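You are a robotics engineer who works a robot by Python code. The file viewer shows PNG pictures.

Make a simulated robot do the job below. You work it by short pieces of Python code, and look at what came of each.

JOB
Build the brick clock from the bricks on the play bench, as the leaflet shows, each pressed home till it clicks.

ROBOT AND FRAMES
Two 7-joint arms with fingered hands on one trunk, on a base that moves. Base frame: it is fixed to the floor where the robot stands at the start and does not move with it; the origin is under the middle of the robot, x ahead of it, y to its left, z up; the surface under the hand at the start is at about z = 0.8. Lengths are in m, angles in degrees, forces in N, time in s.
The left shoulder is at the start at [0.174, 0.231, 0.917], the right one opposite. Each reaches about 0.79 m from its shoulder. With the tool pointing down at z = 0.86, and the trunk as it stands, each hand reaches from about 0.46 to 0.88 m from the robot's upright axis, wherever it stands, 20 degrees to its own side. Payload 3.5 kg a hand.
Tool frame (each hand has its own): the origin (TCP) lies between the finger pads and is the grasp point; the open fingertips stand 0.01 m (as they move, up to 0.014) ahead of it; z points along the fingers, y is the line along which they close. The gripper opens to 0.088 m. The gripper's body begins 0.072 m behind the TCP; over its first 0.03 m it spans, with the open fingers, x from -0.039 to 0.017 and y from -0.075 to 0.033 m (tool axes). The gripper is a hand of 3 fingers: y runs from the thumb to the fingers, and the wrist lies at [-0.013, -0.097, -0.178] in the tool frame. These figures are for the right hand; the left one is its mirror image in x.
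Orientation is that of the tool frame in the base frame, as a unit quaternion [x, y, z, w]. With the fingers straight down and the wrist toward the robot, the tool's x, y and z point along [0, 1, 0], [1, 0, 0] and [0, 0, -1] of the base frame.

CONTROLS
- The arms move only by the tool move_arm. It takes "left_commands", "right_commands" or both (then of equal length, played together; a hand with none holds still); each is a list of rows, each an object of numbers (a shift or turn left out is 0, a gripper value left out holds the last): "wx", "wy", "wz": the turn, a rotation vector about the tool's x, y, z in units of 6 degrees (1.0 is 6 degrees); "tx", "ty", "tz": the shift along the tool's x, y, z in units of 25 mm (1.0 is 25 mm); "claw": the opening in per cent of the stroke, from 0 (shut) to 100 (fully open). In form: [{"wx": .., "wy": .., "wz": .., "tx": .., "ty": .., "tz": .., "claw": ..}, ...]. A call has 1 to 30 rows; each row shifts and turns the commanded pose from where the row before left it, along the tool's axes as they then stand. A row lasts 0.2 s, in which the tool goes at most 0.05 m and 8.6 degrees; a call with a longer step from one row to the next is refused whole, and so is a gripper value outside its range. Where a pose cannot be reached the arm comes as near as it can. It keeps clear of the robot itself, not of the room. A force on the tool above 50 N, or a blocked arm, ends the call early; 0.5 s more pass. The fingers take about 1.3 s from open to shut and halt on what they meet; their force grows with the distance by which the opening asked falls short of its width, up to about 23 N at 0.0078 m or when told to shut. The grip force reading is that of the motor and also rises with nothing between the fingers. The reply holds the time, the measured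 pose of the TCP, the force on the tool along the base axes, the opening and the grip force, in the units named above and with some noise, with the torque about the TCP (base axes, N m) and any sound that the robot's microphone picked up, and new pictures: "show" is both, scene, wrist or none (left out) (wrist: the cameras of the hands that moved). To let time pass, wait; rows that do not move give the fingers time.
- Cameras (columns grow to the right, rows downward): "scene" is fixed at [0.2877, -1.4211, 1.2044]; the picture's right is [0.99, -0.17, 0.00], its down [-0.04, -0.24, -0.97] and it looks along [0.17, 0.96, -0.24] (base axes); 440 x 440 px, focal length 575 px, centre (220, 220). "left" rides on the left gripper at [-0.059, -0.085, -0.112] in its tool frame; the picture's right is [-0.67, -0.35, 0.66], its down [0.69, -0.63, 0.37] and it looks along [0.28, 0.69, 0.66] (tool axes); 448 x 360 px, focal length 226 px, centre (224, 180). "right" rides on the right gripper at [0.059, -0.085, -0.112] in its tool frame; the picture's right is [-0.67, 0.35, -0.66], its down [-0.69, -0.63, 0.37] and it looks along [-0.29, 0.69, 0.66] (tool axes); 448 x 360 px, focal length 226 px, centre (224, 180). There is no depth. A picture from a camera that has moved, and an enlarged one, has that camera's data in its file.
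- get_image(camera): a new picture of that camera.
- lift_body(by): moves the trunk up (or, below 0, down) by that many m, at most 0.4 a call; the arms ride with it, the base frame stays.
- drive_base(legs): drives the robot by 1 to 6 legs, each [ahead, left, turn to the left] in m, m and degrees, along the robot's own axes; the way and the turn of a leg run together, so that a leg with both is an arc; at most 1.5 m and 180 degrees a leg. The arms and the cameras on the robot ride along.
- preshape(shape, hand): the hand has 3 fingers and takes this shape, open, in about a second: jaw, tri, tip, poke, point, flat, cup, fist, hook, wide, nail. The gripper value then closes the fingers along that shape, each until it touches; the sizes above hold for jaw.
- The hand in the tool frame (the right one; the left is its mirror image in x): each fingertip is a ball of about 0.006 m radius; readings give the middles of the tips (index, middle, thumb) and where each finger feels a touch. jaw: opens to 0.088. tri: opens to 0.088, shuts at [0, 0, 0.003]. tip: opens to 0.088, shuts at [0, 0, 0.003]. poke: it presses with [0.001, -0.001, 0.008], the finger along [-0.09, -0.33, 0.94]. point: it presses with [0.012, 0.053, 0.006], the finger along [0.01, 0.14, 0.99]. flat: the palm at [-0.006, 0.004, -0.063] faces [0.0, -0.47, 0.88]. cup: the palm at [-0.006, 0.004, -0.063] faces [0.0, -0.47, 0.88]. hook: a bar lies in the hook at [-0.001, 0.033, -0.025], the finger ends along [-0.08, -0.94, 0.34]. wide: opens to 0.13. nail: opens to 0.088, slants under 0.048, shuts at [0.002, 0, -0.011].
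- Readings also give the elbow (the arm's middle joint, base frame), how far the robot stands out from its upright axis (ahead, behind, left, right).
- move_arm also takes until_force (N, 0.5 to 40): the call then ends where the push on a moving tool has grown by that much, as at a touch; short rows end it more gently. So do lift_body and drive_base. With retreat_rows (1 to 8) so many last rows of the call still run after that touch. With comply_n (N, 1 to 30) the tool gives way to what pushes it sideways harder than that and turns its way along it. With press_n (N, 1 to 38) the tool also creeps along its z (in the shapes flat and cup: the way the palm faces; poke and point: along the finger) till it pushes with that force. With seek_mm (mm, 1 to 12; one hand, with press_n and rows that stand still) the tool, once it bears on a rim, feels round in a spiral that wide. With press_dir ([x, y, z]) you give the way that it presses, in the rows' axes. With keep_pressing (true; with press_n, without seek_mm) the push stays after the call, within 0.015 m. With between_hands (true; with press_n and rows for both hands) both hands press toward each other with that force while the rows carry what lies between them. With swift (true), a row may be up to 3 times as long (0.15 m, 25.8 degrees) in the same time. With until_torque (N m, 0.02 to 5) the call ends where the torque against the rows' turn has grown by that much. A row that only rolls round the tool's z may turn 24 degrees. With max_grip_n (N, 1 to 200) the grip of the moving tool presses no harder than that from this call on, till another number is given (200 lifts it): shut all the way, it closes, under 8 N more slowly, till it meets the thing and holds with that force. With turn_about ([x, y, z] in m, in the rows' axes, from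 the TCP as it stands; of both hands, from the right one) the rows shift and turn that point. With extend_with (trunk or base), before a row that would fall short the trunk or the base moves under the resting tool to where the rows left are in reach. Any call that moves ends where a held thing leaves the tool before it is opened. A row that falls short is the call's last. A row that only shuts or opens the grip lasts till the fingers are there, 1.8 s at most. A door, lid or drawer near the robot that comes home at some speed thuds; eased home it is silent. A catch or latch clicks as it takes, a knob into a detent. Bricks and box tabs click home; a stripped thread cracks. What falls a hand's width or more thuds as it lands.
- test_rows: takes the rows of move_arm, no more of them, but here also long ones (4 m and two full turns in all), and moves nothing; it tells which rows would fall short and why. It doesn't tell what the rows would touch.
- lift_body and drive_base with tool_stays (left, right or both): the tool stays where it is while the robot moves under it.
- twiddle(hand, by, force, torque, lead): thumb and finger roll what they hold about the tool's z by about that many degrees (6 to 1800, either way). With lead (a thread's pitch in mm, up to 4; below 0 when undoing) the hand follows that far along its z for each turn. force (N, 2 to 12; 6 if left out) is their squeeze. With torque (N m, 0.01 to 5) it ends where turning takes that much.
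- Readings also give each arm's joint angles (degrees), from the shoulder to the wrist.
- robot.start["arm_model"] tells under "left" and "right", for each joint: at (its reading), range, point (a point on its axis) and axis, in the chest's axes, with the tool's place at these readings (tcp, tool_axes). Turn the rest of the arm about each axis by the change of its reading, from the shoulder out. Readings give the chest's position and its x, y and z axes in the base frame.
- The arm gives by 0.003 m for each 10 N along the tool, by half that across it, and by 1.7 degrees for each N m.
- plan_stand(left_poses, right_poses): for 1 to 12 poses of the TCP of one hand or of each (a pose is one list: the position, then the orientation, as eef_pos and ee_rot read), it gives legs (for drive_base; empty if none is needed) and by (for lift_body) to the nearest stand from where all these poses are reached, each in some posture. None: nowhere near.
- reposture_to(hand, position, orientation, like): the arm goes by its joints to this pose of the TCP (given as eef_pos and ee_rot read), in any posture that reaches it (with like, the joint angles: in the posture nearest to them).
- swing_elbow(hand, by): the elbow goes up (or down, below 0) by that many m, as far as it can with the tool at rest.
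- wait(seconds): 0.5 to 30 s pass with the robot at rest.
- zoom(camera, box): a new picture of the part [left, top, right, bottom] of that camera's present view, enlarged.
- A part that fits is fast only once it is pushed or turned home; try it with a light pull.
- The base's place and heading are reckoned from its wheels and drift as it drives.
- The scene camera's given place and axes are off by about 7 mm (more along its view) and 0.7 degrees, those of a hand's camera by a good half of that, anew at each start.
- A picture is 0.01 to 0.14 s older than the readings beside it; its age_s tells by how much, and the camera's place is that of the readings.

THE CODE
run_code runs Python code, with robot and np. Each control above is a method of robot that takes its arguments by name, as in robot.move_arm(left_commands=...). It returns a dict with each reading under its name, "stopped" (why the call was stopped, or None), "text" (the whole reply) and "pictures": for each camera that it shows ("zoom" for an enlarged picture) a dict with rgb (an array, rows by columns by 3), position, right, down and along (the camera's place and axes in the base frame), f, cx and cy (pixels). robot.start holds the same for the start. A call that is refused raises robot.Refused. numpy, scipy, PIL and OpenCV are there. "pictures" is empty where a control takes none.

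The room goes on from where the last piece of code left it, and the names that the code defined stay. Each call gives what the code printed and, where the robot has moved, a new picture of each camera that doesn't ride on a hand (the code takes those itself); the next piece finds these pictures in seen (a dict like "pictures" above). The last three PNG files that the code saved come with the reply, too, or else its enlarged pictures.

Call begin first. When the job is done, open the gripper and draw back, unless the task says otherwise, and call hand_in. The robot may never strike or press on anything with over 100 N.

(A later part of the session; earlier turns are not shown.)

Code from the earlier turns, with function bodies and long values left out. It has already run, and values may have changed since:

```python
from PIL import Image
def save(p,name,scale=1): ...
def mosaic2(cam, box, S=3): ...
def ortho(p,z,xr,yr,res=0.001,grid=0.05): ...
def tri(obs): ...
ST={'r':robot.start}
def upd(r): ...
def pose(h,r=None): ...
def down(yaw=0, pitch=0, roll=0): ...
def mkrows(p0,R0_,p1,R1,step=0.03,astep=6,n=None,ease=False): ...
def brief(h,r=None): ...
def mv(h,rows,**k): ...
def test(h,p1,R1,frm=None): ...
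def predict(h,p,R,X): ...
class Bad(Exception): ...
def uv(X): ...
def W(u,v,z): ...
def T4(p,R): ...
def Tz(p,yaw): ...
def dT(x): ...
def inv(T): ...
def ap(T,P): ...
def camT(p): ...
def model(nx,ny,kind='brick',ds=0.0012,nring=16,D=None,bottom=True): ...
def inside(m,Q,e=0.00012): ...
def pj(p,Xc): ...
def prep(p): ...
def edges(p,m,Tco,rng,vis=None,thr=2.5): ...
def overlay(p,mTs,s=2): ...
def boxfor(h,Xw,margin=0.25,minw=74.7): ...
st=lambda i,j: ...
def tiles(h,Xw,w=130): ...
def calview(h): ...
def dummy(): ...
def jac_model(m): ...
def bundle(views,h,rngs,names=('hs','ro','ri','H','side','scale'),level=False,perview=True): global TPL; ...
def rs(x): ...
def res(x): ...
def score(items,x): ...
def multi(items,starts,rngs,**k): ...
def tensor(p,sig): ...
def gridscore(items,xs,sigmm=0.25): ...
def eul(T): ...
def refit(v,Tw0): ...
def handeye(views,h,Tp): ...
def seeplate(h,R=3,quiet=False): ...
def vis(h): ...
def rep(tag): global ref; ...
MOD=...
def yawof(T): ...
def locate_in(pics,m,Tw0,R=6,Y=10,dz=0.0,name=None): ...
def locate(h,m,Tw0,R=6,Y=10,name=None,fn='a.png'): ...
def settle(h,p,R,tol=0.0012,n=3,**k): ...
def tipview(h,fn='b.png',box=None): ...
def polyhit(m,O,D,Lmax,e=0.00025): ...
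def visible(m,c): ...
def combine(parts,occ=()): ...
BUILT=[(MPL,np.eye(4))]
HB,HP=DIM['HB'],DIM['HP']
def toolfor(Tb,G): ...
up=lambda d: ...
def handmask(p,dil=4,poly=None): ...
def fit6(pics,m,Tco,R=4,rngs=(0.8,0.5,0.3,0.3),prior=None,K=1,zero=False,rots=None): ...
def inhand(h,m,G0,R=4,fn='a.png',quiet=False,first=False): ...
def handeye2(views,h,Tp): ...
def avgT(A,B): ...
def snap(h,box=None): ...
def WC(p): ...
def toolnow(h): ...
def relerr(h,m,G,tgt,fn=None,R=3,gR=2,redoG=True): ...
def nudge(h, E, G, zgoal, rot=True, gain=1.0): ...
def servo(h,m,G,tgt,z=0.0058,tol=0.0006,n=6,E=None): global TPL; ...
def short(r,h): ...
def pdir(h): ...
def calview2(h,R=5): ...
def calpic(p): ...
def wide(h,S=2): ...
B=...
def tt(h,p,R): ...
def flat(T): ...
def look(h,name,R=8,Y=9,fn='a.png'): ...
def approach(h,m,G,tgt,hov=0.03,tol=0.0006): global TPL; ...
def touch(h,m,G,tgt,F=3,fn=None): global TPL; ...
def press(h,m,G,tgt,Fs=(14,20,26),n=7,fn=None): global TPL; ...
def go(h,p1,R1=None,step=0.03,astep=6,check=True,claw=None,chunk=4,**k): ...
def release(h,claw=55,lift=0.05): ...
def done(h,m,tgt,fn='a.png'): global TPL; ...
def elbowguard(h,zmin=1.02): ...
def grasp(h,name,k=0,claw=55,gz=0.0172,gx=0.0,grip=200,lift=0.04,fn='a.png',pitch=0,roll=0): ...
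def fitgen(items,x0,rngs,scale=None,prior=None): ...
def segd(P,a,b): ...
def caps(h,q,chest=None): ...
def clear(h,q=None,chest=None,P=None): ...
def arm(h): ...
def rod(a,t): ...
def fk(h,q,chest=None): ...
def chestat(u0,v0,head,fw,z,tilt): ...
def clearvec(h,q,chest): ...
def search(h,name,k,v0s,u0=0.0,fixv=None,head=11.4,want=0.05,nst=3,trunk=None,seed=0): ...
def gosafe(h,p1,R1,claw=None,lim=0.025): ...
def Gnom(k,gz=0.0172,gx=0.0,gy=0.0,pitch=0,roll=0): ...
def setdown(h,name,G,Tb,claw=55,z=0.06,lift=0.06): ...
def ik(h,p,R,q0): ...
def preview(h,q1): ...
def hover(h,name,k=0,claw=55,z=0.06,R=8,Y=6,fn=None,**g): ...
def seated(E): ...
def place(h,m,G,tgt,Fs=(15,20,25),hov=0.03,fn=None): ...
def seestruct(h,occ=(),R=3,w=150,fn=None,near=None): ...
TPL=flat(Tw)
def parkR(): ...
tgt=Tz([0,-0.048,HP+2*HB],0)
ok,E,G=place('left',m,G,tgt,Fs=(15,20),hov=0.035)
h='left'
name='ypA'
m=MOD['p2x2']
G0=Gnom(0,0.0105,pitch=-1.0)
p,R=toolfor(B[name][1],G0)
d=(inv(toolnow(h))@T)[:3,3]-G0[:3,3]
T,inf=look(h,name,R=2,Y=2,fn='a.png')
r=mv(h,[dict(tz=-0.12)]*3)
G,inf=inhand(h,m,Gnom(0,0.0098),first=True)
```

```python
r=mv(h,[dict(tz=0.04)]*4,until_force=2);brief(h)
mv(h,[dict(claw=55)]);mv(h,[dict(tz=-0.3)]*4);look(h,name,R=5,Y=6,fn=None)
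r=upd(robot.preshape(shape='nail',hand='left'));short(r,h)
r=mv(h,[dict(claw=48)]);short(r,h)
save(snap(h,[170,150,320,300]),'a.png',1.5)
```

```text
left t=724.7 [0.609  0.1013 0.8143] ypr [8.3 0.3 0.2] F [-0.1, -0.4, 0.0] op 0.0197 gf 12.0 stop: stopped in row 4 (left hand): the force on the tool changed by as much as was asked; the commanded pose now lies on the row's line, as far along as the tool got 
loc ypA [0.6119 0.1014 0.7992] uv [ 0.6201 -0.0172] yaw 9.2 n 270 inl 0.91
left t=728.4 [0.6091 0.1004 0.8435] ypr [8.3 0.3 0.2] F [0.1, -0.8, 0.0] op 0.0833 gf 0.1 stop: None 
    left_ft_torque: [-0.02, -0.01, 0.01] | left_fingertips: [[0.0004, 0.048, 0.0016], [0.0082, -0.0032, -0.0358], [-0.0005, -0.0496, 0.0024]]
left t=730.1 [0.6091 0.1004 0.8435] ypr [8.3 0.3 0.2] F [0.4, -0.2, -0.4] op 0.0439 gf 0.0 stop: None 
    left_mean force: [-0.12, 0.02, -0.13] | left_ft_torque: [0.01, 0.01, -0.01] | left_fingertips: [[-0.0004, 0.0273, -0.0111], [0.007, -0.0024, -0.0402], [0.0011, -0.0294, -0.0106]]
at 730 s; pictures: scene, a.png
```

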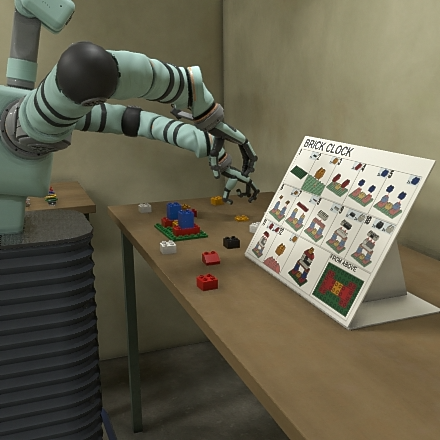

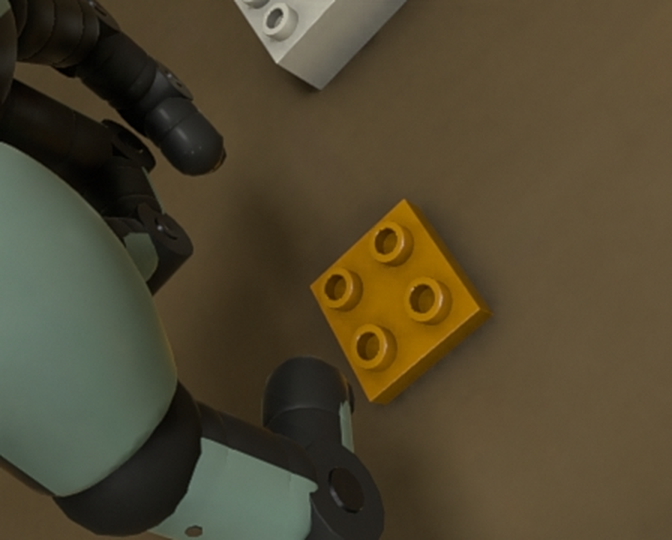

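```python
def nailpick(h,name,k=0,grip=5,claw=48):
    m=MOD[B[name][0]]
    G0=Gnom(k,-0.004,0,-0.001)
    p,R=toolfor(B[name][1],G0);go(h,p+[0,0,0.018],R,step=0.01)
    T,inf=look(h,name,R=3,Y=3,fn=None);p,R=toolfor(B[name][1],G0)
    r=go(h,p+[0,0,0.006],R,step=0.005,until_force=4);brief(h)
    for i in range(2):
        T,inf=look(h,name,R=2,Y=2,fn=None);d=(inv(toolnow(h))@T)[:3,3]-G0[:3,3];print(d)
        if abs(d[:2]).max()<0.0009: break
        mv(h,[dict(tx=float(d[0]/.025),ty=float(d[1]/.025)),{}])
    r=mv(h,[{}]*10,press_n=3);short(r,h)
    r=mv(h,[dict(claw=0),{},{}],press_n=3,max_grip_n=grip);short(r,h)
    r=mv(h,[dict(tz=-0.32)]);upd(robot.wait(seconds=0.5));short(ST['r'],h)
    return G0
G0=nailpick('left','ypA')
G,inf=inhand(h,m,G0,first=True)
```

```text
loc ypA [0.612  0.1016 0.8006] uv [ 0.6202 -0.017 ] yaw 9.3 n 244 inl 0.92
left t=732.8 [0.6137 0.1008 0.802 ] ypr [9.2 0.1 0.2] F [-0.6, -1.0, -0.3] op 0.0439 gf 0.1 stop: None 
loc ypA [0.6114 0.1009 0.8003] uv [ 0.6195 -0.0176] yaw 9.2 n 181 inl 0.94
[-0.0007 -0.      0.0065]
left t=735.6 [0.6137 0.1011 0.7955] ypr [9.2 0.  0.2] F [0.6, 0.5, 3.9] op 0.043 gf 0.0 stop: None 
    left_mean force: [0.11, -0.15, 0.88] | left_ft_torque: [-0.02, -0.07, -0.05] | left_fingertips: [[-0.0001, 0.0274, -0.0104], [0.007, -0.0024, -0.0402], [-0.001, -0.0282, -0.0121]] | left_touch: [[-0.0033, 0.0249, -0.0043], -, [0.0025, -0.0236, -0.0042]]
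left t=736.7 [0.6135 0.1011 0.7954] ypr [9.2 0.  0.2] F [-0.2, -0.1, 1.6] op 0.0283 gf 5.0 stop: None 
    left_mean force: [1.09, 0.08, 3.07] | left_ft_torque: [-0.01, -0.02, 0.0] | left_fingertips: [[-0.0014, 0.0193, -0.0113], [0.007, -0.0024, -0.0402], [-0.0007, -0.0224, -0.0113]] | left_touch: [[-0.0025, 0.0153, -0.0081], -, [-0.0014, -0.0165, -0.0103]]
left t=737.8 [0.6143 0.1    0.8028] ypr [9.2 0.3 0.2] F [-0.5, 0.5, 0.8] op 0.026 gf 4.5 stop: None 
    left_mean force: [-0.06, -0.13, 0.04] | left_ft_torque: [0.02, 0.02, -0.02] | left_fingertips: [[-0.0021, 0.0184, -0.0101], [0.0071, -0.0013, -0.0482], [-0.0016, -0.0208, -0.0113]] | left_touch: [[0.0003, 0.0152, -0.0066], -, [-0.0007, -0.0171, -0.0069]]
inhand [-0.5 -0.8 -3. ] rot [ 0.68  4.84 -0.47] n 151 inl 0.99 score 123
at 738 s; pictures: scene, a.png
```

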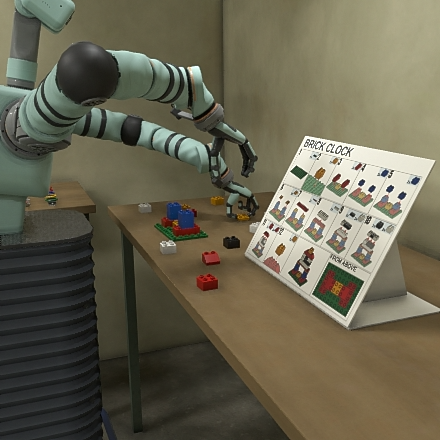

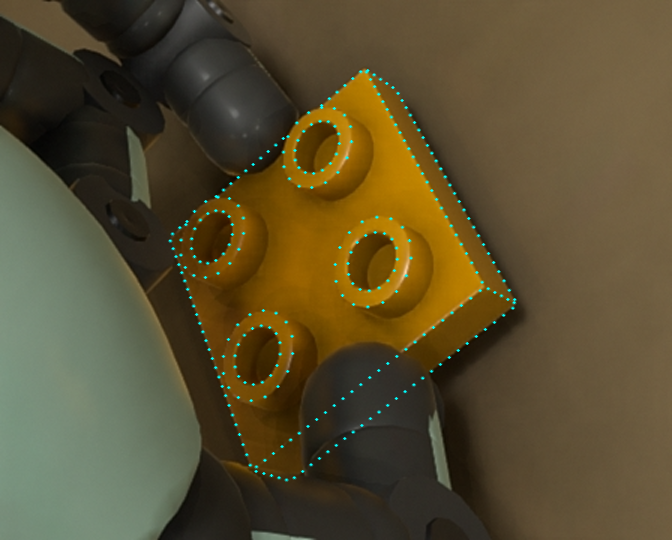

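```python
r=upd(robot.wait(seconds=2));G,inf=inhand(h,m,G,fn=None)
mv(h,[dict(tz=-0.32)]*2);upd(robot.wait(seconds=1));G,inf=inhand(h,m,G,fn=None);short(ST['r'],h)
r=mv(h,[dict(claw=0),{},{}],max_grip_n=8);upd(robot.wait(seconds=1));G,inf=inhand(h,m,G);short(ST['r'],h)
```

```text
inhand [-0.6 -0.8 -3. ] rot [ 0.68  4.79 -0.52] n 151 inl 0.98 score 124
inhand [-0.2 -1.9 -1. ] rot [-1.03 12.33  1.79] n 138 inl 0.86 score 74
left t=741.7 [0.6135 0.1023 0.8186] ypr [9.2 0.3 0.2] F [0.4, -0.7, -0.1] op 0.026 gf 4.6 stop: None 
    left_mean force: [0.21, -0.13, -0.11] | left_ft_torque: [-0.01, 0.0, 0.01] | left_fingertips: [[-0.0021, 0.0184, -0.0101], [0.0071, -0.0013, -0.0482], [-0.0016, -0.0208, -0.0113]] | left_touch: [[0.0021, 0.0155, -0.0059], -, [0.0017, -0.0169, -0.0051]]
inhand [ 0.3 -1.2 -1.7] rot [-2.51 18.29  0.9 ] n 171 inl 0.91 score 127
left t=743.3 [0.6135 0.1023 0.8186] ypr [9.2 0.3 0.2] F [0.8, 0.0, 0.2] op 0.0252 gf 7.8 stop: None 
    left_mean force: [0.29, 0.39, -0.08] | left_ft_torque: [0.02, 0.03, -0.01] | left_fingertips: [[-0.0012, 0.0179, -0.0099], [0.0062, -0.0019, -0.0491], [-0.0022, -0.0212, -0.0113]] | left_touch: [[0.0012, 0.0147, -0.0051], -, [0.001, -0.0169, -0.0049]]
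at 743 s; pictures: scene, a.png
```

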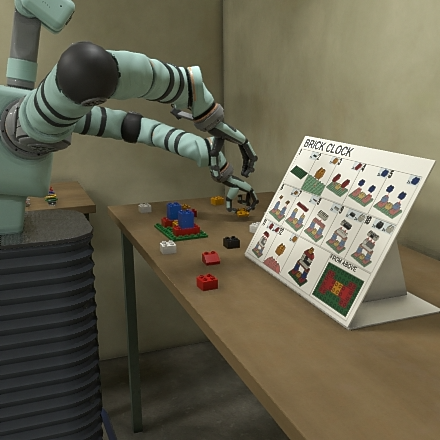

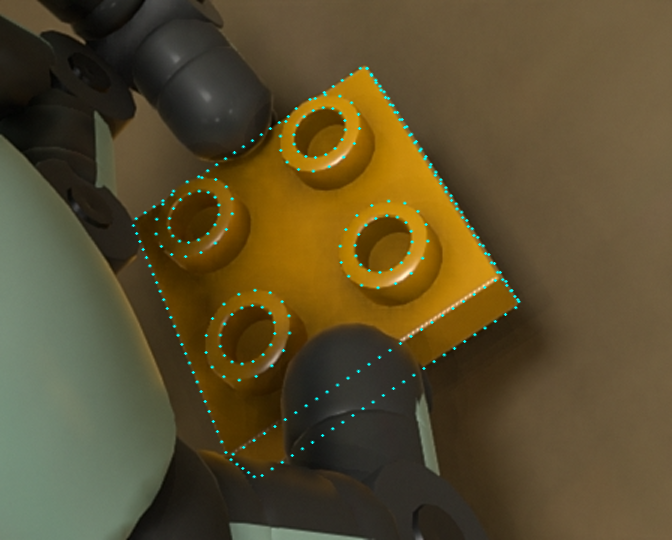

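```python
mv(h,[dict(tz=0.25)]);
for i in range(3):
    mv(h,[dict(tx=0.4),dict(tx=-0.4),dict(ty=0.3),dict(ty=-0.3),dict(tz=-0.2),dict(tz=0.2)]);upd(robot.wait(seconds=1));G,inf=inhand(h,m,G,first=True,fn='a.png');print(ST['r']['left_touch'],ST['r']['left_fingertips'],ST['r']['left_opening'])
S1=mosaic2('scene',[205,170,278,243],6);save(S1,'b.png',2)
```

```text
inhand [ 1.5 -1.2 -1.6] rot [ 1.38 20.7  -0.54] n 169 inl 0.86 score 124
[[0.0024, 0.0155, -0.0043], None, [0.0029, -0.0161, -0.0054]] [[-0.0013, 0.0199, -0.0099], [0.0066, -0.0015, -0.0502], [0.0006, -0.0204, -0.0113]] 0.0251
inhand [ 1.  -1.3 -1.8] rot [-0.56 20.83  0.58] n 171 inl 0.99 score 141
[[0.0017, 0.0156, -0.0053], None, [0.0023, -0.0161, -0.0047]] [[-0.0013, 0.0199, -0.0099], [0.0066, -0.0015, -0.0502], [-0.0013, -0.0211, -0.0112]] 0.0252
inhand [ 1.1 -1.2 -1.7] rot [-0.54 21.23  0.54] n 173 inl 1.00 score 149
[[0.0017, 0.015, -0.0049], None, [0.0019, -0.0166, -0.0049]] [[-0.0013, 0.0199, -0.0099], [0.0066, -0.0015, -0.0502], [-0.0013, -0.0211, -0.0112]] 0.0252
at 751 s; pictures: scene, a.png, b.png
```

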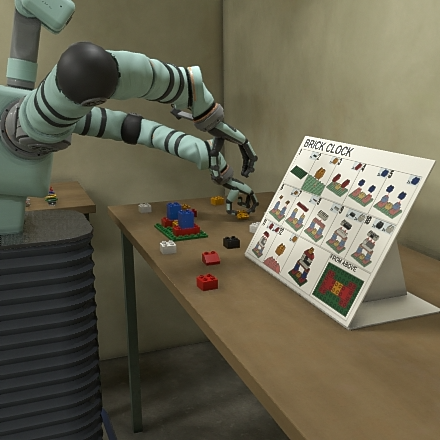

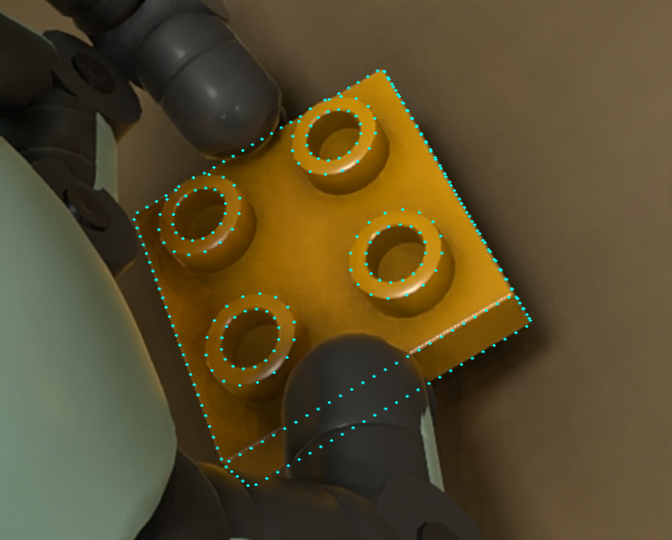

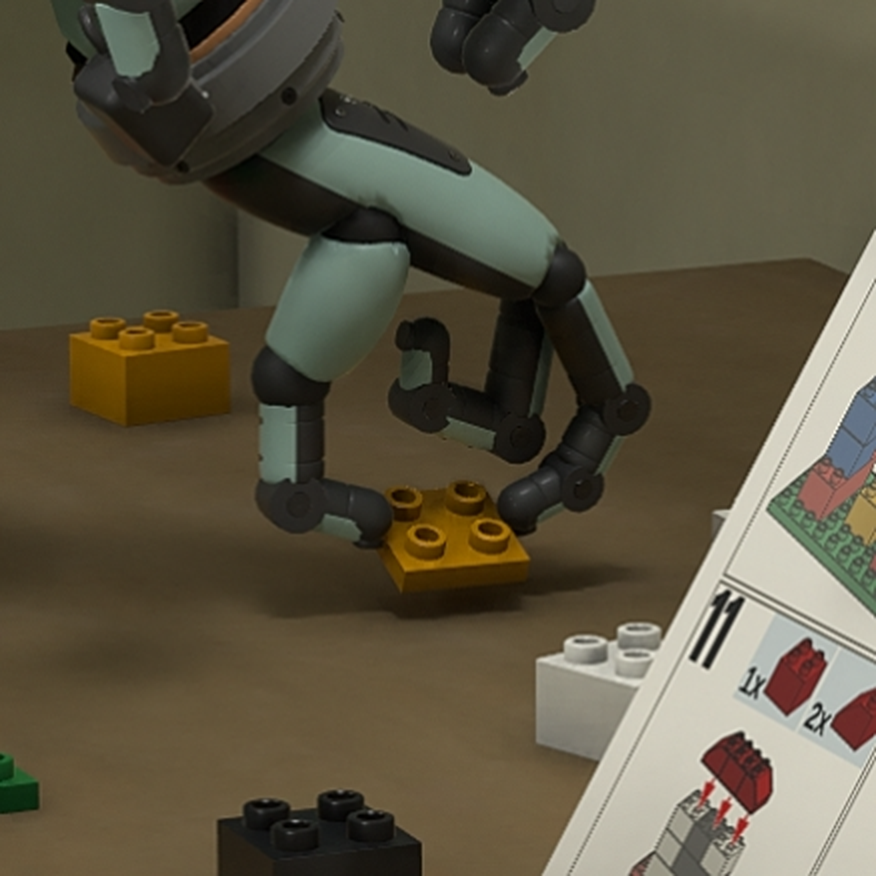

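```python
tgt=Tz([0,-0.048,HP+3*HB],0)
p,R=pose(h);go(h,p+[0,0,0.02],R,step=0.008)
Tb=Tz(toolnow(h)[:3,3]+[0,0,0.07],11);go(h,*toolfor(Tb,G),step=0.012,astep=3);arm(h)
G,inf=inhand(h,m,G,fn=None)
go(h,*toolfor(TPL@up(0.035)@tgt,G),step=0.015,astep=3);arm(h)
E,G=approach(h,m,G,tgt,hov=0.03)
E,G=touch(h,m,G,tgt,F=2,fn=1)
```

```text
left [84.4, 41.6, -67.9, 88.0, 71.3, -66.4, 96.6] elbow [0.362 0.3   1.075] j6 [0.519 0.058 1.065] leaflet/wall cam 0.281 palm 0.236
inhand [ 1.2 -1.  -1.4] rot [-0.14 22.16  0.32] n 170 inl 0.93 score 135
   left [86.1, 30.4, -74.6, 120.6, 68.2, -102.5, 148.4] elbow [0.373 0.242 1.058] j6 [ 0.32  -0.041  1.058] leaflet/wall fing 0.210 palm 0.434
err mm [ 1.2 -1.3 30.1] ypr [ 0.42 -0.22  0.47] | G [ 1.2 -1.  -1.3] inl 0.99/175 | plate [0.4271 0.0155 0.7993] [12.54  0.   -0.06] inl 0.73/2792
err mm [-1.2  0.7  9.4] ypr [-0.1   0.11  0.02] | G [ 1.2 -1.  -1.3] inl 0.00/0 | plate [0.428  0.0151 0.8   ] [12.51 -0.04 -0.11] inl 0.78/2194
err mm [ 0.3 -0.   5.7] ypr [-0.07  0.05  0.04] | G [ 1.2 -1.  -1.3] inl 0.00/0 | plate [0.4272 0.0162 0.8001] [12.49 -0.01 -0.13] inl 0.78/2129
left t=763.6 [ 0.4405 -0.0346  0.868 ] ypr [ 11.1  -5.  -22.5] F [0.2, -0.8, -0.5] op 0.0252 gf 8.0 stop: stopped in row 5 (left hand): the force on the tool changed by as much as was asked; the commanded pose now lies on the row's line, as far along as the tool got 
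err mm [-0.2 -0.1  4.1] ypr [-0.06  0.27 -1.06] | G [ 1.  -1.1 -1.5] inl 1.00/173 | plate [0.4276 0.0146 0.8003] [12.91  0.06 -0.09] inl 0.77/2087
at 764 s; pictures: scene, a.png, b.png
```

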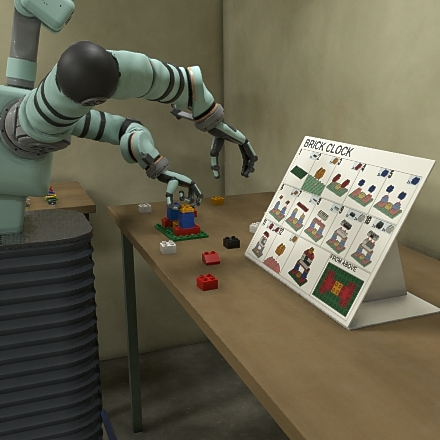

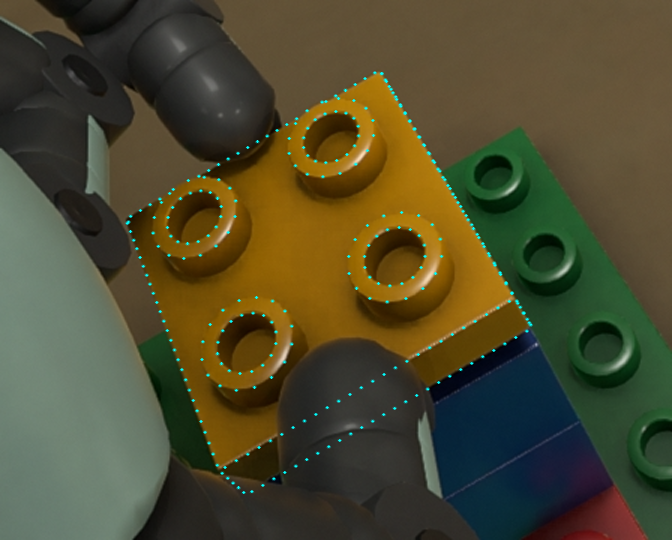

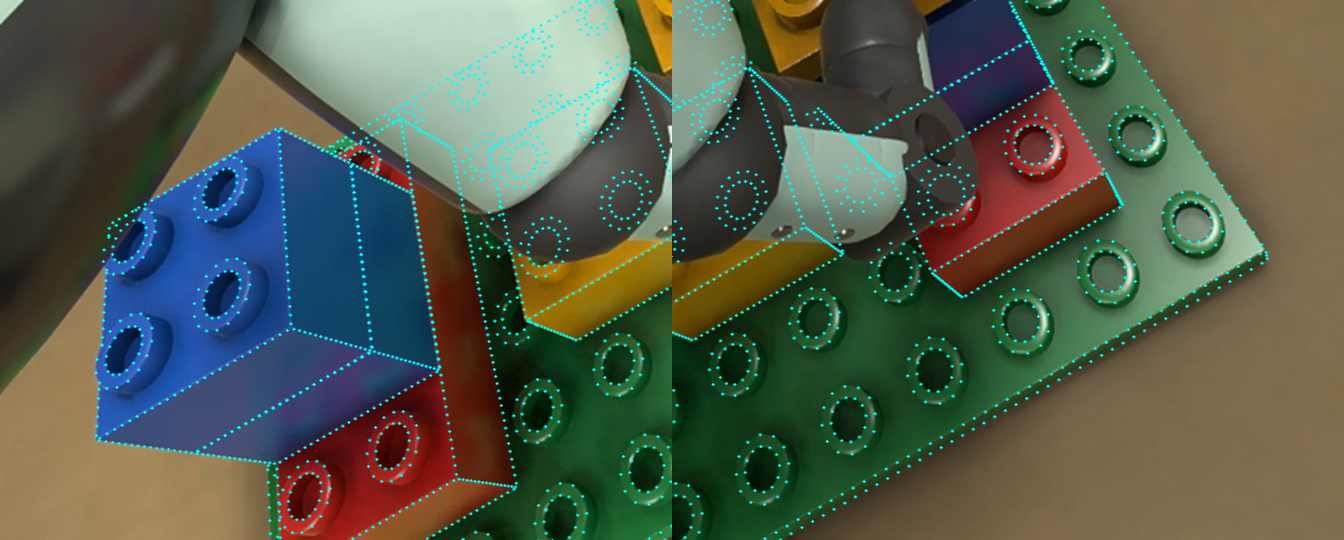

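```python
ok,E,G=press(h,m,G,tgt,Fs=(4,))
if seated(E): ok,E,G=press(h,m,G,tgt,Fs=(8,),fn=1)
short(ST['r'],h)
```

```text
left t=765.1 [ 0.44   -0.0342  0.8675] ypr [ 10.9  -5.  -22.7] F [0.1, 0.6, 3.4] op 0.0253 gf 8.3 stop: None 
err mm [-0.2 -0.2  3.9] ypr [-0.12  0.44 -0.95] | G [ 1.  -1.1 -1.7] inl 1.00/169 | plate [0.4276 0.0143 0.8002] [12.81  0.03 -0.15] inl 0.77/2053
left t=765.1 [ 0.44   -0.0342  0.8675] ypr [ 10.9  -5.  -22.7] F [0.1, 0.6, 3.4] op 0.0253 gf 8.3 stop: None 
    left_mean force: [-0.61, 0.54, 3.59] | left_ft_torque: [0.03, 0.01, 0.0] | left_fingertips: [[-0.0013, 0.0199, -0.0099], [0.0066, -0.0015, -0.0502], [-0.0013, -0.0211, -0.0112]] | left_touch: [[0.0019, 0.0153, -0.0047], -, [0.0023, -0.0163, -0.0048]]
at 765 s; pictures: scene, 2483_zoom.png, 2484_zoom.png, 2485_zoom.png
```

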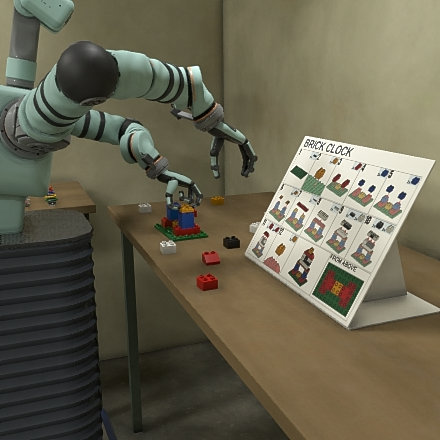

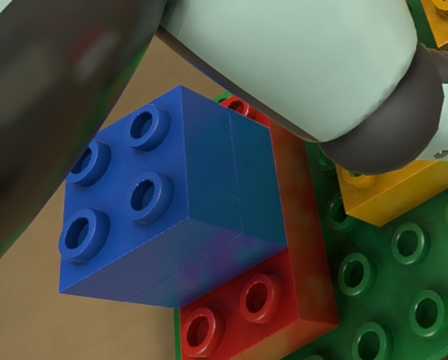

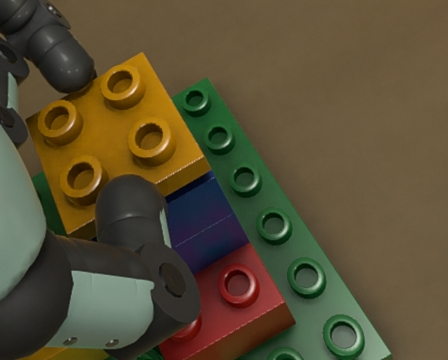

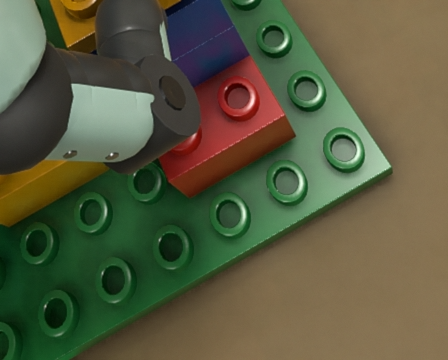

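```python
ok,E,G=press(h,m,G,tgt,Fs=(8,));short(ST['r'],h)
if not ok and np.hypot(*E[:2,3])<0.0007 and G[2,3]>-0.004: ok,E,G=press(h,m,G,tgt,Fs=(13,),fn=1)
short(ST['r'],h);print(ok)
```

```text
left t=766.7 [ 0.4403 -0.0336  0.8657] ypr [ 10.9  -5.  -22.7] F [-0.1, 0.1, 8.4] op 0.0263 gf 7.9 stop: None 
err mm [-0.2 -0.1  3.5] ypr [ 0.11  0.54 -1.43] | G [ 0.7 -0.8 -2.2] inl 1.00/168 | plate [0.428  0.0149 0.8002] [12.82  0.04 -0.13] inl 0.78/2024
left t=766.7 [ 0.4403 -0.0336  0.8657] ypr [ 10.9  -5.  -22.7] F [-0.1, 0.1, 8.4] op 0.0263 gf 7.9 stop: None 
    left_mean force: [-0.72, 0.66, 7.03] | left_ft_torque: [0.02, 0.03, -0.05] | left_fingertips: [[-0.0013, 0.0199, -0.0099], [0.0066, -0.0015, -0.0502], [-0.0024, -0.0208, -0.012]] | left_touch: [[0.0018, 0.0153, -0.0055], -, [0.0019, -0.0159, -0.0057]]
left t=768.3 [ 0.4384 -0.0335  0.864 ] ypr [ 10.9  -5.1 -22.7] F [0.9, 0.4, 11.5] op 0.0264 gf 8.3 stop: None 
err mm [-0.1 -0.2  2. ] ypr [-0.   -0.09 -6.11] | G [ 0.2 -1.  -3.1] inl 1.00/152 | plate [0.4266 0.0153 0.7999] [12.8   0.03 -0.13] inl 0.79/1941
left t=768.3 [ 0.4384 -0.0335  0.864 ] ypr [ 10.9  -5.1 -22.7] F [0.9, 0.4, 11.5] op 0.0264 gf 8.3 stop: None 
    left_mean force: [0.01, 0.55, 10.3] | left_ft_torque: [0.05, 0.05, -0.01] | left_fingertips: [[-0.0012, 0.0188, -0.0112], [0.0066, -0.0015, -0.0502], [-0.0014, -0.0211, -0.0105]] | left_touch: [[0.0011, 0.0145, -0.0062], -, [0.001, -0.0172, -0.0058]]
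False
at 768 s; pictures: scene, a.png, b.png
```

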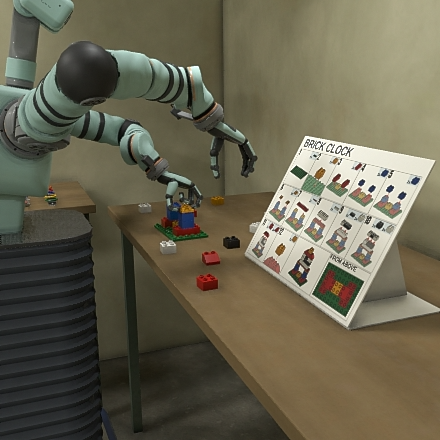

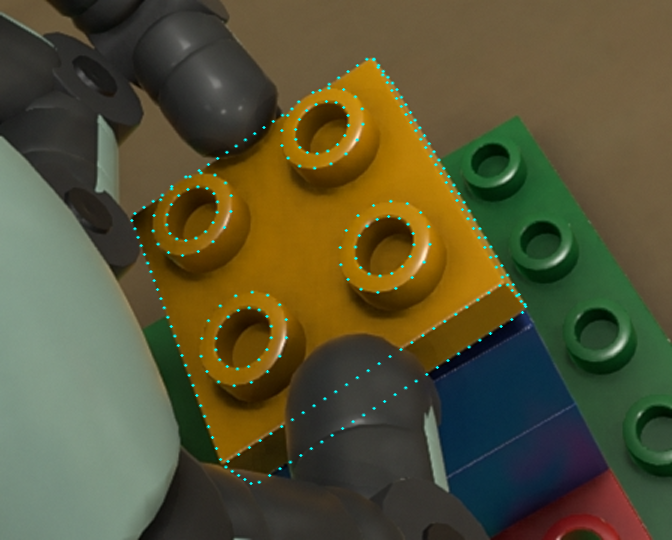

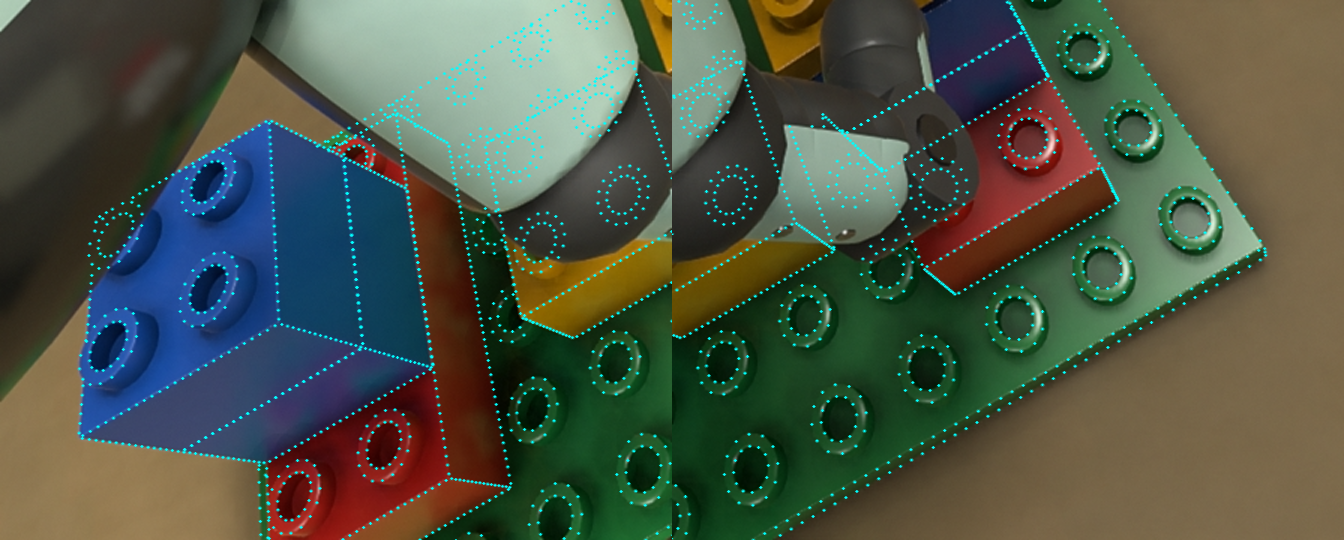

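```python
ok,E,G=press(h,m,G,tgt,Fs=(16,),fn=None);short(ST['r'],h);print(ok)
G,inf=inhand(h,m,G,first=True)
```

```text
left t=770.0 [ 0.4387 -0.0342  0.8589] ypr [ 10.9  -5.1 -22.7] F [0.6, 0.1, 14.7] op 0.0274 gf 8.1 stop: None 
err mm [-0.5 -0.2  1.8] ypr [ 0.17  0.29 -2.93] | G [-1.4 -1.  -6.9] inl 0.99/149 | plate [0.4269 0.0148 0.7994] [12.83 -0.01 -0.18] inl 0.79/1697
left t=770.0 [ 0.4387 -0.0342  0.8589] ypr [ 10.9  -5.1 -22.7] F [0.6, 0.1, 14.7] op 0.0274 gf 8.1 stop: None 
    left_mean force: [0.8, 0.07, 12.23] | left_ft_torque: [0.05, 0.06, -0.02] | left_fingertips: [[-0.0012, 0.0188, -0.0112], [0.0066, -0.0015, -0.0502], [-0.0021, -0.0214, -0.0123]] | left_touch: [[-0.0004, 0.0148, -0.0083], -, [-0.0004, -0.0161, -0.008]]
False
inhand [-1.4 -1.  -6.9] rot [-1.11 20.18  0.68] n 150 inl 0.99 score 119
at 770 s; pictures: scene, a.png
```

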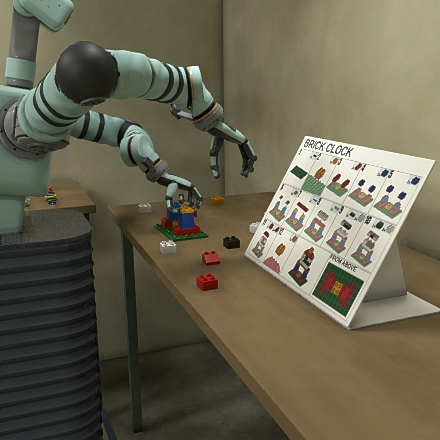

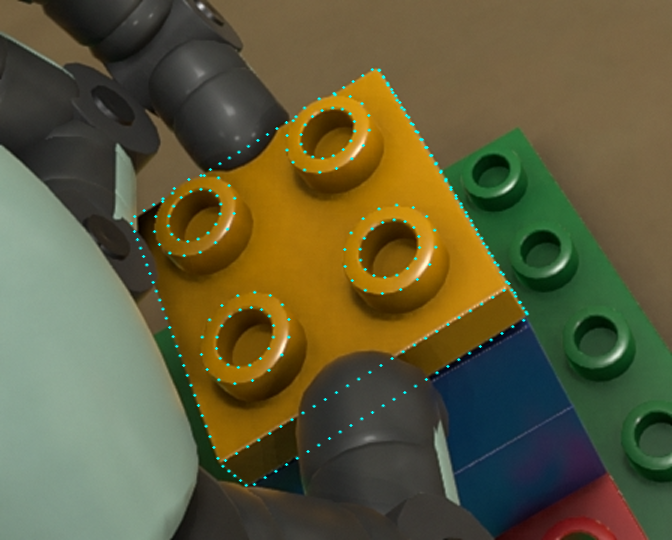

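```python
release(h,claw=54,lift=0.045)
r=upd(robot.preshape(shape='poke',hand=h));short(r,h)
def seepart(h,m,tgt,fn='a.png'):
    # pose of one part relative to its place, both seen now
    global TPL
    upd(robot.wait(seconds=0.5))
    Tw,inf=seestruct(h,occ=[(m,tgt)]);TPL=flat(Tw)
    p=handmask(snap(h,boxfor(h,ap(Tw@tgt,m['P']),0.3)),dil=1.5)
    T,i2=fit6([p],m,inv(WC(p))@Tw@tgt@up(0.001),R=3,K=4,zero=True,rots=[(0,0,0),(4,0,0),(-4,0,0),(0,4,0),(0,-4,0)],rngs=(1.0,0.7,0.5,0.3,0.3))
    E=inv(Tw@tgt)@WC(p)@T;print('part err',(E[:3,3]*1e3).round(1),eul(E),'inl %.2f/%d'%(i2['inl'],i2['n']),'plate',Tw[:3,3],eul(Tw),'%.2f'%inf['inl'])
    if fn: Image.fromarray(overlay(p,[(m,T)],1.5)).save(fn)
    return E
go(h,(TPL@tgt)[:3,3]+[0,0,0.05],down(12));arm(h)
E=seepart(h,m,tgt)
S1=mosaic2('scene',[150,160,223,233],6);save(S1,'b.png',1.5)
```

```text
left t=773.5 [ 0.4385 -0.0345  0.8603] ypr [ 11.1  -4.9 -22.4] F [0.3, 0.3, 0.6] op 0.0485 gf 0.1 stop: None 
left t=774.8 [ 0.4391 -0.0345  0.9022] ypr [ 11.1  -5.1 -22.6] F [0.4, 0.5, 0.1] op 0.0485 gf 0.1 stop: None 
left t=776.4 [ 0.439  -0.0347  0.9019] ypr [ 11.1  -5.1 -22.6] F [0.1, -0.1, -0.3] op 0.0 gf 0.0 stop: None 
    left_ft_torque: [-0.02, -0.02, -0.05] | left_fingertips: [[-0.0027, 0.004, 0.0039], [0.0077, -0.0035, -0.0389], [-0.0103, 0.0013, -0.0309]]
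   left [100.9, 22.4, -78.4, 110.1, 94.6, -119.3, 148.9] elbow [0.382 0.179 1.123] j6 [ 0.323 -0.103  1.096] leaflet/wall fing 0.216 palm 0.433
part err [ 0.1 -0.1  0.9] [ 0.02  0.34 -3.06] inl 1.00/269 plate [0.4277 0.0141 0.8003] [12.57 -0.12 -0.09] 0.72
at 778 s; pictures: scene, a.png, b.png
```

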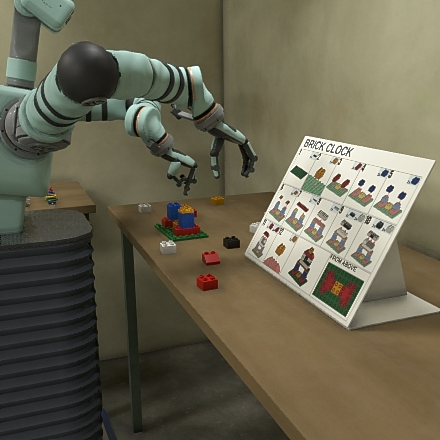

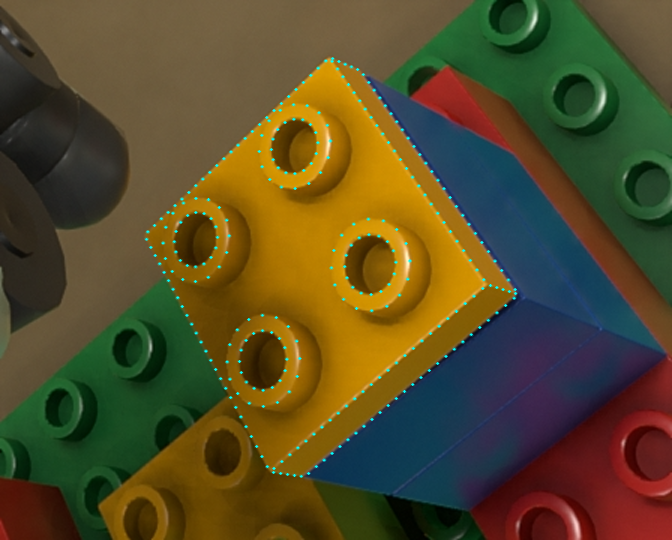

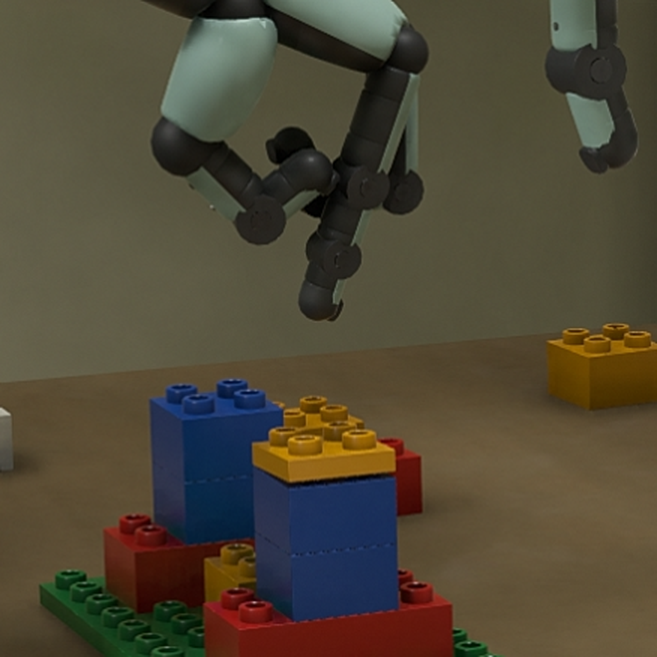

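```python
def poke(h,Xp,Fs=(14,20),pitch=-8,yaw=None,n=7,back=0.02,stop_on_click=True):
    # Xp: point on a top face, in the plate frame
    R=down(yawof(TPL) if yaw is None else yaw,pitch);tip=np.array(ST['r'][h+'_fingertips'][0])
    X=ap(TPL,np.array([Xp]))[0];p=X+[0,0,0.0065]-R.apply(tip)
    go(h,p+[0,0,0.016],R,step=0.015);upd(robot.wait(seconds=0.5))
    d=(p+[0,0,0.006])-toolnow(h)[:3,3];dd=pose(h)[1].inv().apply(d)/0.025/2
    mv(h,[dict(tx=float(dd[0]),ty=float(dd[1]),tz=float(dd[2]))]*2+[{}])
    d=np.array(pdir(h))*0.05
    r=mv(h,[dict(tx=float(d[0]),ty=float(d[1]),tz=float(d[2]))]*9,until_force=3)
    print('tip at',(ap(inv(TPL)@toolnow(h),np.array([r[h+'_fingertips'][0]]))[0]-Xp)*1e3,r['stopped'] is not None)
    ck='click' in r['text']
    for F in Fs:
        r=mv(h,[{}]*n,press_n=F,press_dir=pdir(h));brief(h);print('   tip',(ap(inv(TPL)@toolnow(h),np.array([r[h+'_fingertips'][0]]))[0]-Xp)*1e3,r[h+'_fingertips'][0])
        if 'click' in r['text']:
            ck=True
            if stop_on_click: break
    d=-np.array(pdir(h))/0.025*back/4;r=mv(h,[dict(tx=float(d[0]),ty=float(d[1]),tz=float(d[2]))]*4)
    return ck
ck=poke(h,[0,-0.049,HP+3*HB+HP+0.001]);print(ck)
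go(h,(TPL@tgt)[:3,3]+[0,0,0.05],down(12));E=seepart(h,m,tgt,fn=None)
S1=mosaic2('scene',[150,180,223,253],6);save(S1,'b.png',1.5)
```

```text
tip at [-2.6264  0.7518  5.1229] True
left t=784.2 [ 0.4368 -0.0312  0.8779] ypr [12.7 -8.   1.7] F [1.6, 2.7, 13.8] op 0.0 gf 0.0 stop: None ['heard: click']
   tip [-2.4048  1.2594  3.6839] [-0.0021, -0.0017, 0.0018]
True
part err [ 0.1 -0.   0.1] [-0.03  0.39  0.05] inl 1.00/268 plate [0.4277 0.0138 0.7999] [12.48 -0.1  -0.17] 0.73
at 788 s; pictures: scene, b.png
```

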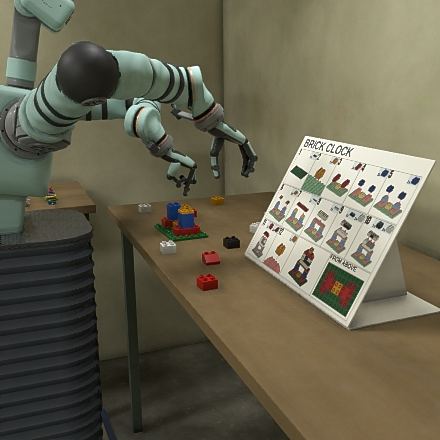

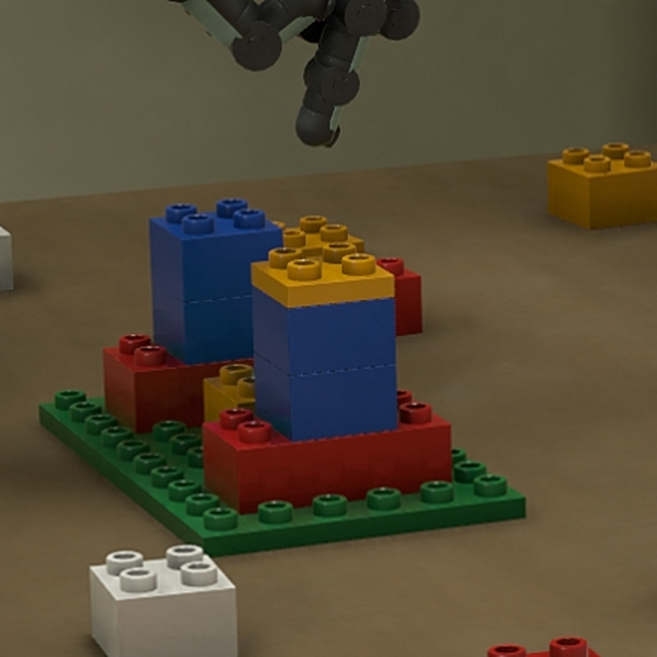

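```python
BUILT.append((m,tgt))
def nailpick(h,name,k=0,grip=5,claw=48,roll=-20):
    m=MOD[B[name][0]]
    G0=T4([0.0003*np.sign(-roll),-0.001,-0.004],down(90*k,0,roll).inv())
    p,R=toolfor(B[name][1],G0);go(h,p+[0,0,0.06],R,claw=claw);mv(h,[dict(claw=claw)]);arm(h)
    T,inf=look(h,name,R=8,Y=6,fn='b.png');p,R=toolfor(B[name][1],G0)
    go(h,p+[0,0,0.018],R,step=0.012);arm(h)
    T,inf=look(h,name,R=3,Y=3,fn=None);p,R=toolfor(B[name][1],G0)
    r=go(h,p+[0,0,0.006],R,step=0.005,until_force=4);brief(h)
    for i in range(3):
        T,inf=look(h,name,R=2,Y=2,fn=None);Tt=toolnow(h);d=toolfor(T,G0)[0]-Tt[:3,3];print(d);d[2]=0
        if abs(d[:2]).max()<0.0009: break
        d=Tt[:3,:3].T@d/0.025;mv(h,[dict(tx=float(d[0]),ty=float(d[1]),tz=float(d[2])),{}])
    r=mv(h,[{}]*10,press_n=3,press_dir=pdir(h));short(r,h)
    return G0
def nailclose(h,grip=6):
    r=mv(h,[dict(claw=0),{},{}],press_n=3,press_dir=pdir(h),max_grip_n=grip);short(r,h)
    d=-np.array(pdir(h))*0.32;r=mv(h,[dict(tx=float(d[0]),ty=float(d[1]),tz=float(d[2]))]);upd(robot.wait(seconds=0.5));short(ST['r'],h)
go(h,W(0.50,-0.05,0.93),down(12));go(h,W(0.51,0.15,0.91),down(15,0,-10))
upd(robot.preshape(shape='nail',hand=h));mv(h,[dict(claw=48)])
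G0=nailpick(h,'ypB')
```

```text
left [56.0, 78.3, -56.5, 121.0, 62.4, -58.0, 98.1] elbow [0.217 0.463 1.075] j6 [0.399 0.25  1.022] leaflet/wall cam 0.488 palm 0.351
loc ypB [0.468  0.286  0.8012] uv [0.514  0.1914] yaw 19.1 n 219 inl 0.93
   left [51.8, 73.5, -57.2, 116.5, 55.0, -56.2, 99.6] elbow [0.221 0.459 1.047] j6 [0.406 0.249 0.98 ] leaflet/wall cam 0.480 fing 0.343
loc ypB [0.4691 0.2868 0.7994] uv [0.5152 0.1921] yaw 19.0 n 199 inl 0.95
left t=798.5 [0.4684 0.2857 0.8051] ypr [ 18.   -6.5 -19. ] F [0.1, 0.5, 0.5] op 0.0419 gf 0.1 stop: None 
loc ypB [0.4677 0.2869 0.8002] uv [0.5138 0.1924] yaw 19.1 n 185 inl 0.90
[ 0.0007 -0.0002 -0.0073]
left t=801.2 [0.4682 0.2855 0.7965] ypr [ 18.   -6.5 -19. ] F [0.0, -0.1, 3.5] op 0.0414 gf 0.1 stop: None 
    left_mean force: [-0.14, 0.15, 0.75] | left_ft_torque: [0.0, 0.04, 0.0] | left_fingertips: [[-0.0004, 0.0276, -0.0096], [0.0063, -0.0037, -0.0391], [-0.0008, -0.0272, -0.0109]] | left_touch: [[0.0036, 0.0238, -0.0037], -, [0.0024, -0.0235, -0.0044]]
at 801 s; pictures: scene, b.png
```

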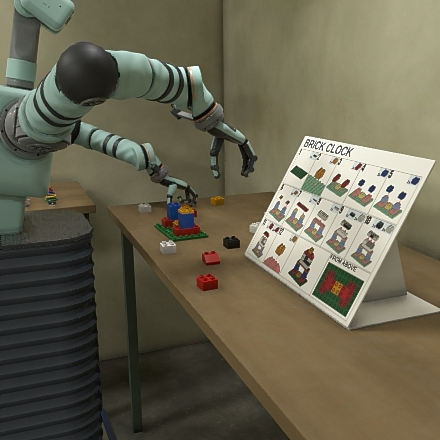

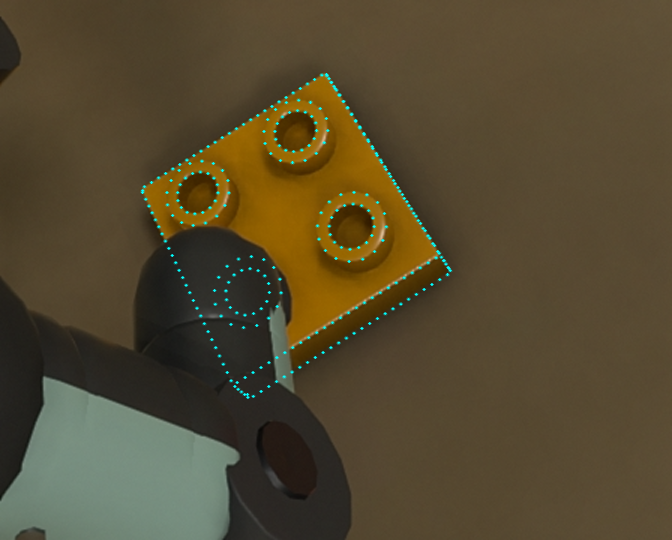

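```python
def wmove(h,d,n=1,**k):
    d=pose(h)[1].inv().apply(np.array(d,float))/0.025/n
    return mv(h,[dict(tx=float(d[0]),ty=float(d[1]),tz=float(d[2]))]*n+[{}],**k)
wmove(h,[0,0,0.003]);wmove(h,-0.0023*B['ypB'][1][:3,1]);r=mv(h,[{}]*6,press_n=3,press_dir=pdir(h));short(r,h)
nailclose(h,7)
G0=T4([0.0025,-0.001,-0.003],down(0,0,-20).inv())
G,inf=inhand(h,m,G0,first=True)
wmove(h,[0,0,0.008]);upd(robot.wait(seconds=1.5));G,inf=inhand(h,m,G,first=True);short(ST['r'],h)
```

```text
left t=803.7 [0.471  0.2833 0.7964] ypr [ 18.   -6.5 -19. ] F [-1.3, 0.1, 3.3] op 0.0414 gf 0.1 stop: None 
    left_mean force: [0.14, -0.05, 2.04] | left_ft_torque: [-0.01, 0.02, -0.03] | left_fingertips: [[-0.0004, 0.0276, -0.0096], [0.0063, -0.0037, -0.0391], [-0.0008, -0.0272, -0.0109]] | left_touch: [[0.0041, 0.0235, -0.005], -, [0.0018, -0.0234, -0.0047]]
left t=804.8 [0.4709 0.2831 0.7965] ypr [ 18.   -6.4 -19.1] F [-1.2, -0.8, 1.5] op 0.0285 gf 7.4 stop: None 
    left_mean force: [-0.02, -0.12, 2.24] | left_ft_torque: [0.02, 0.03, -0.01] | left_fingertips: [[-0.0025, 0.0174, -0.0106], [0.0071, -0.0028, -0.0399], [-0.001, -0.0242, -0.012]] | left_touch: [[-0.0011, 0.0133, -0.0098], -, [-0.0005, -0.0194, -0.0089]]
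left t=806.0 [0.4702 0.2832 0.803 ] ypr [ 18.   -6.5 -19. ] F [0.0, -0.2, 0.2] op 0.0262 gf 3.2 stop: None 
    left_mean force: [-0.1, 0.08, -0.32] | left_ft_torque: [0.01, 0.0, 0.01] | left_fingertips: [[-0.0014, 0.0184, -0.0094], [0.0072, -0.0022, -0.0459], [-0.0009, -0.0219, -0.0115]] | left_touch: [[-0.0004, 0.0141, -0.009], -, [0.0018, -0.0174, -0.0059]]
inhand [ 1.7 -1.5 -3.3] rot [ 2.94 21.44 -5.59] n 154 inl 0.98 score 124
inhand [ 1.6 -1.7 -3.4] rot [ 2.77 21.59 -5.3 ] n 153 inl 0.97 score 122
left t=808.4 [0.4704 0.2839 0.811 ] ypr [ 18.   -6.5 -19. ] F [-0.6, -0.9, 0.6] op 0.0262 gf 3.3 stop: None 
    left_mean force: [0.01, 0.03, 0.21] | left_ft_torque: [-0.01, 0.01, 0.0] | left_fingertips: [[-0.0014, 0.0184, -0.0094], [0.0072, -0.0022, -0.0459], [-0.0009, -0.0219, -0.0115]] | left_touch: [[0.0001, 0.0136, -0.0092], -, [0.0024, -0.0165, -0.0058]]
at 808 s; pictures: scene, a.png
```

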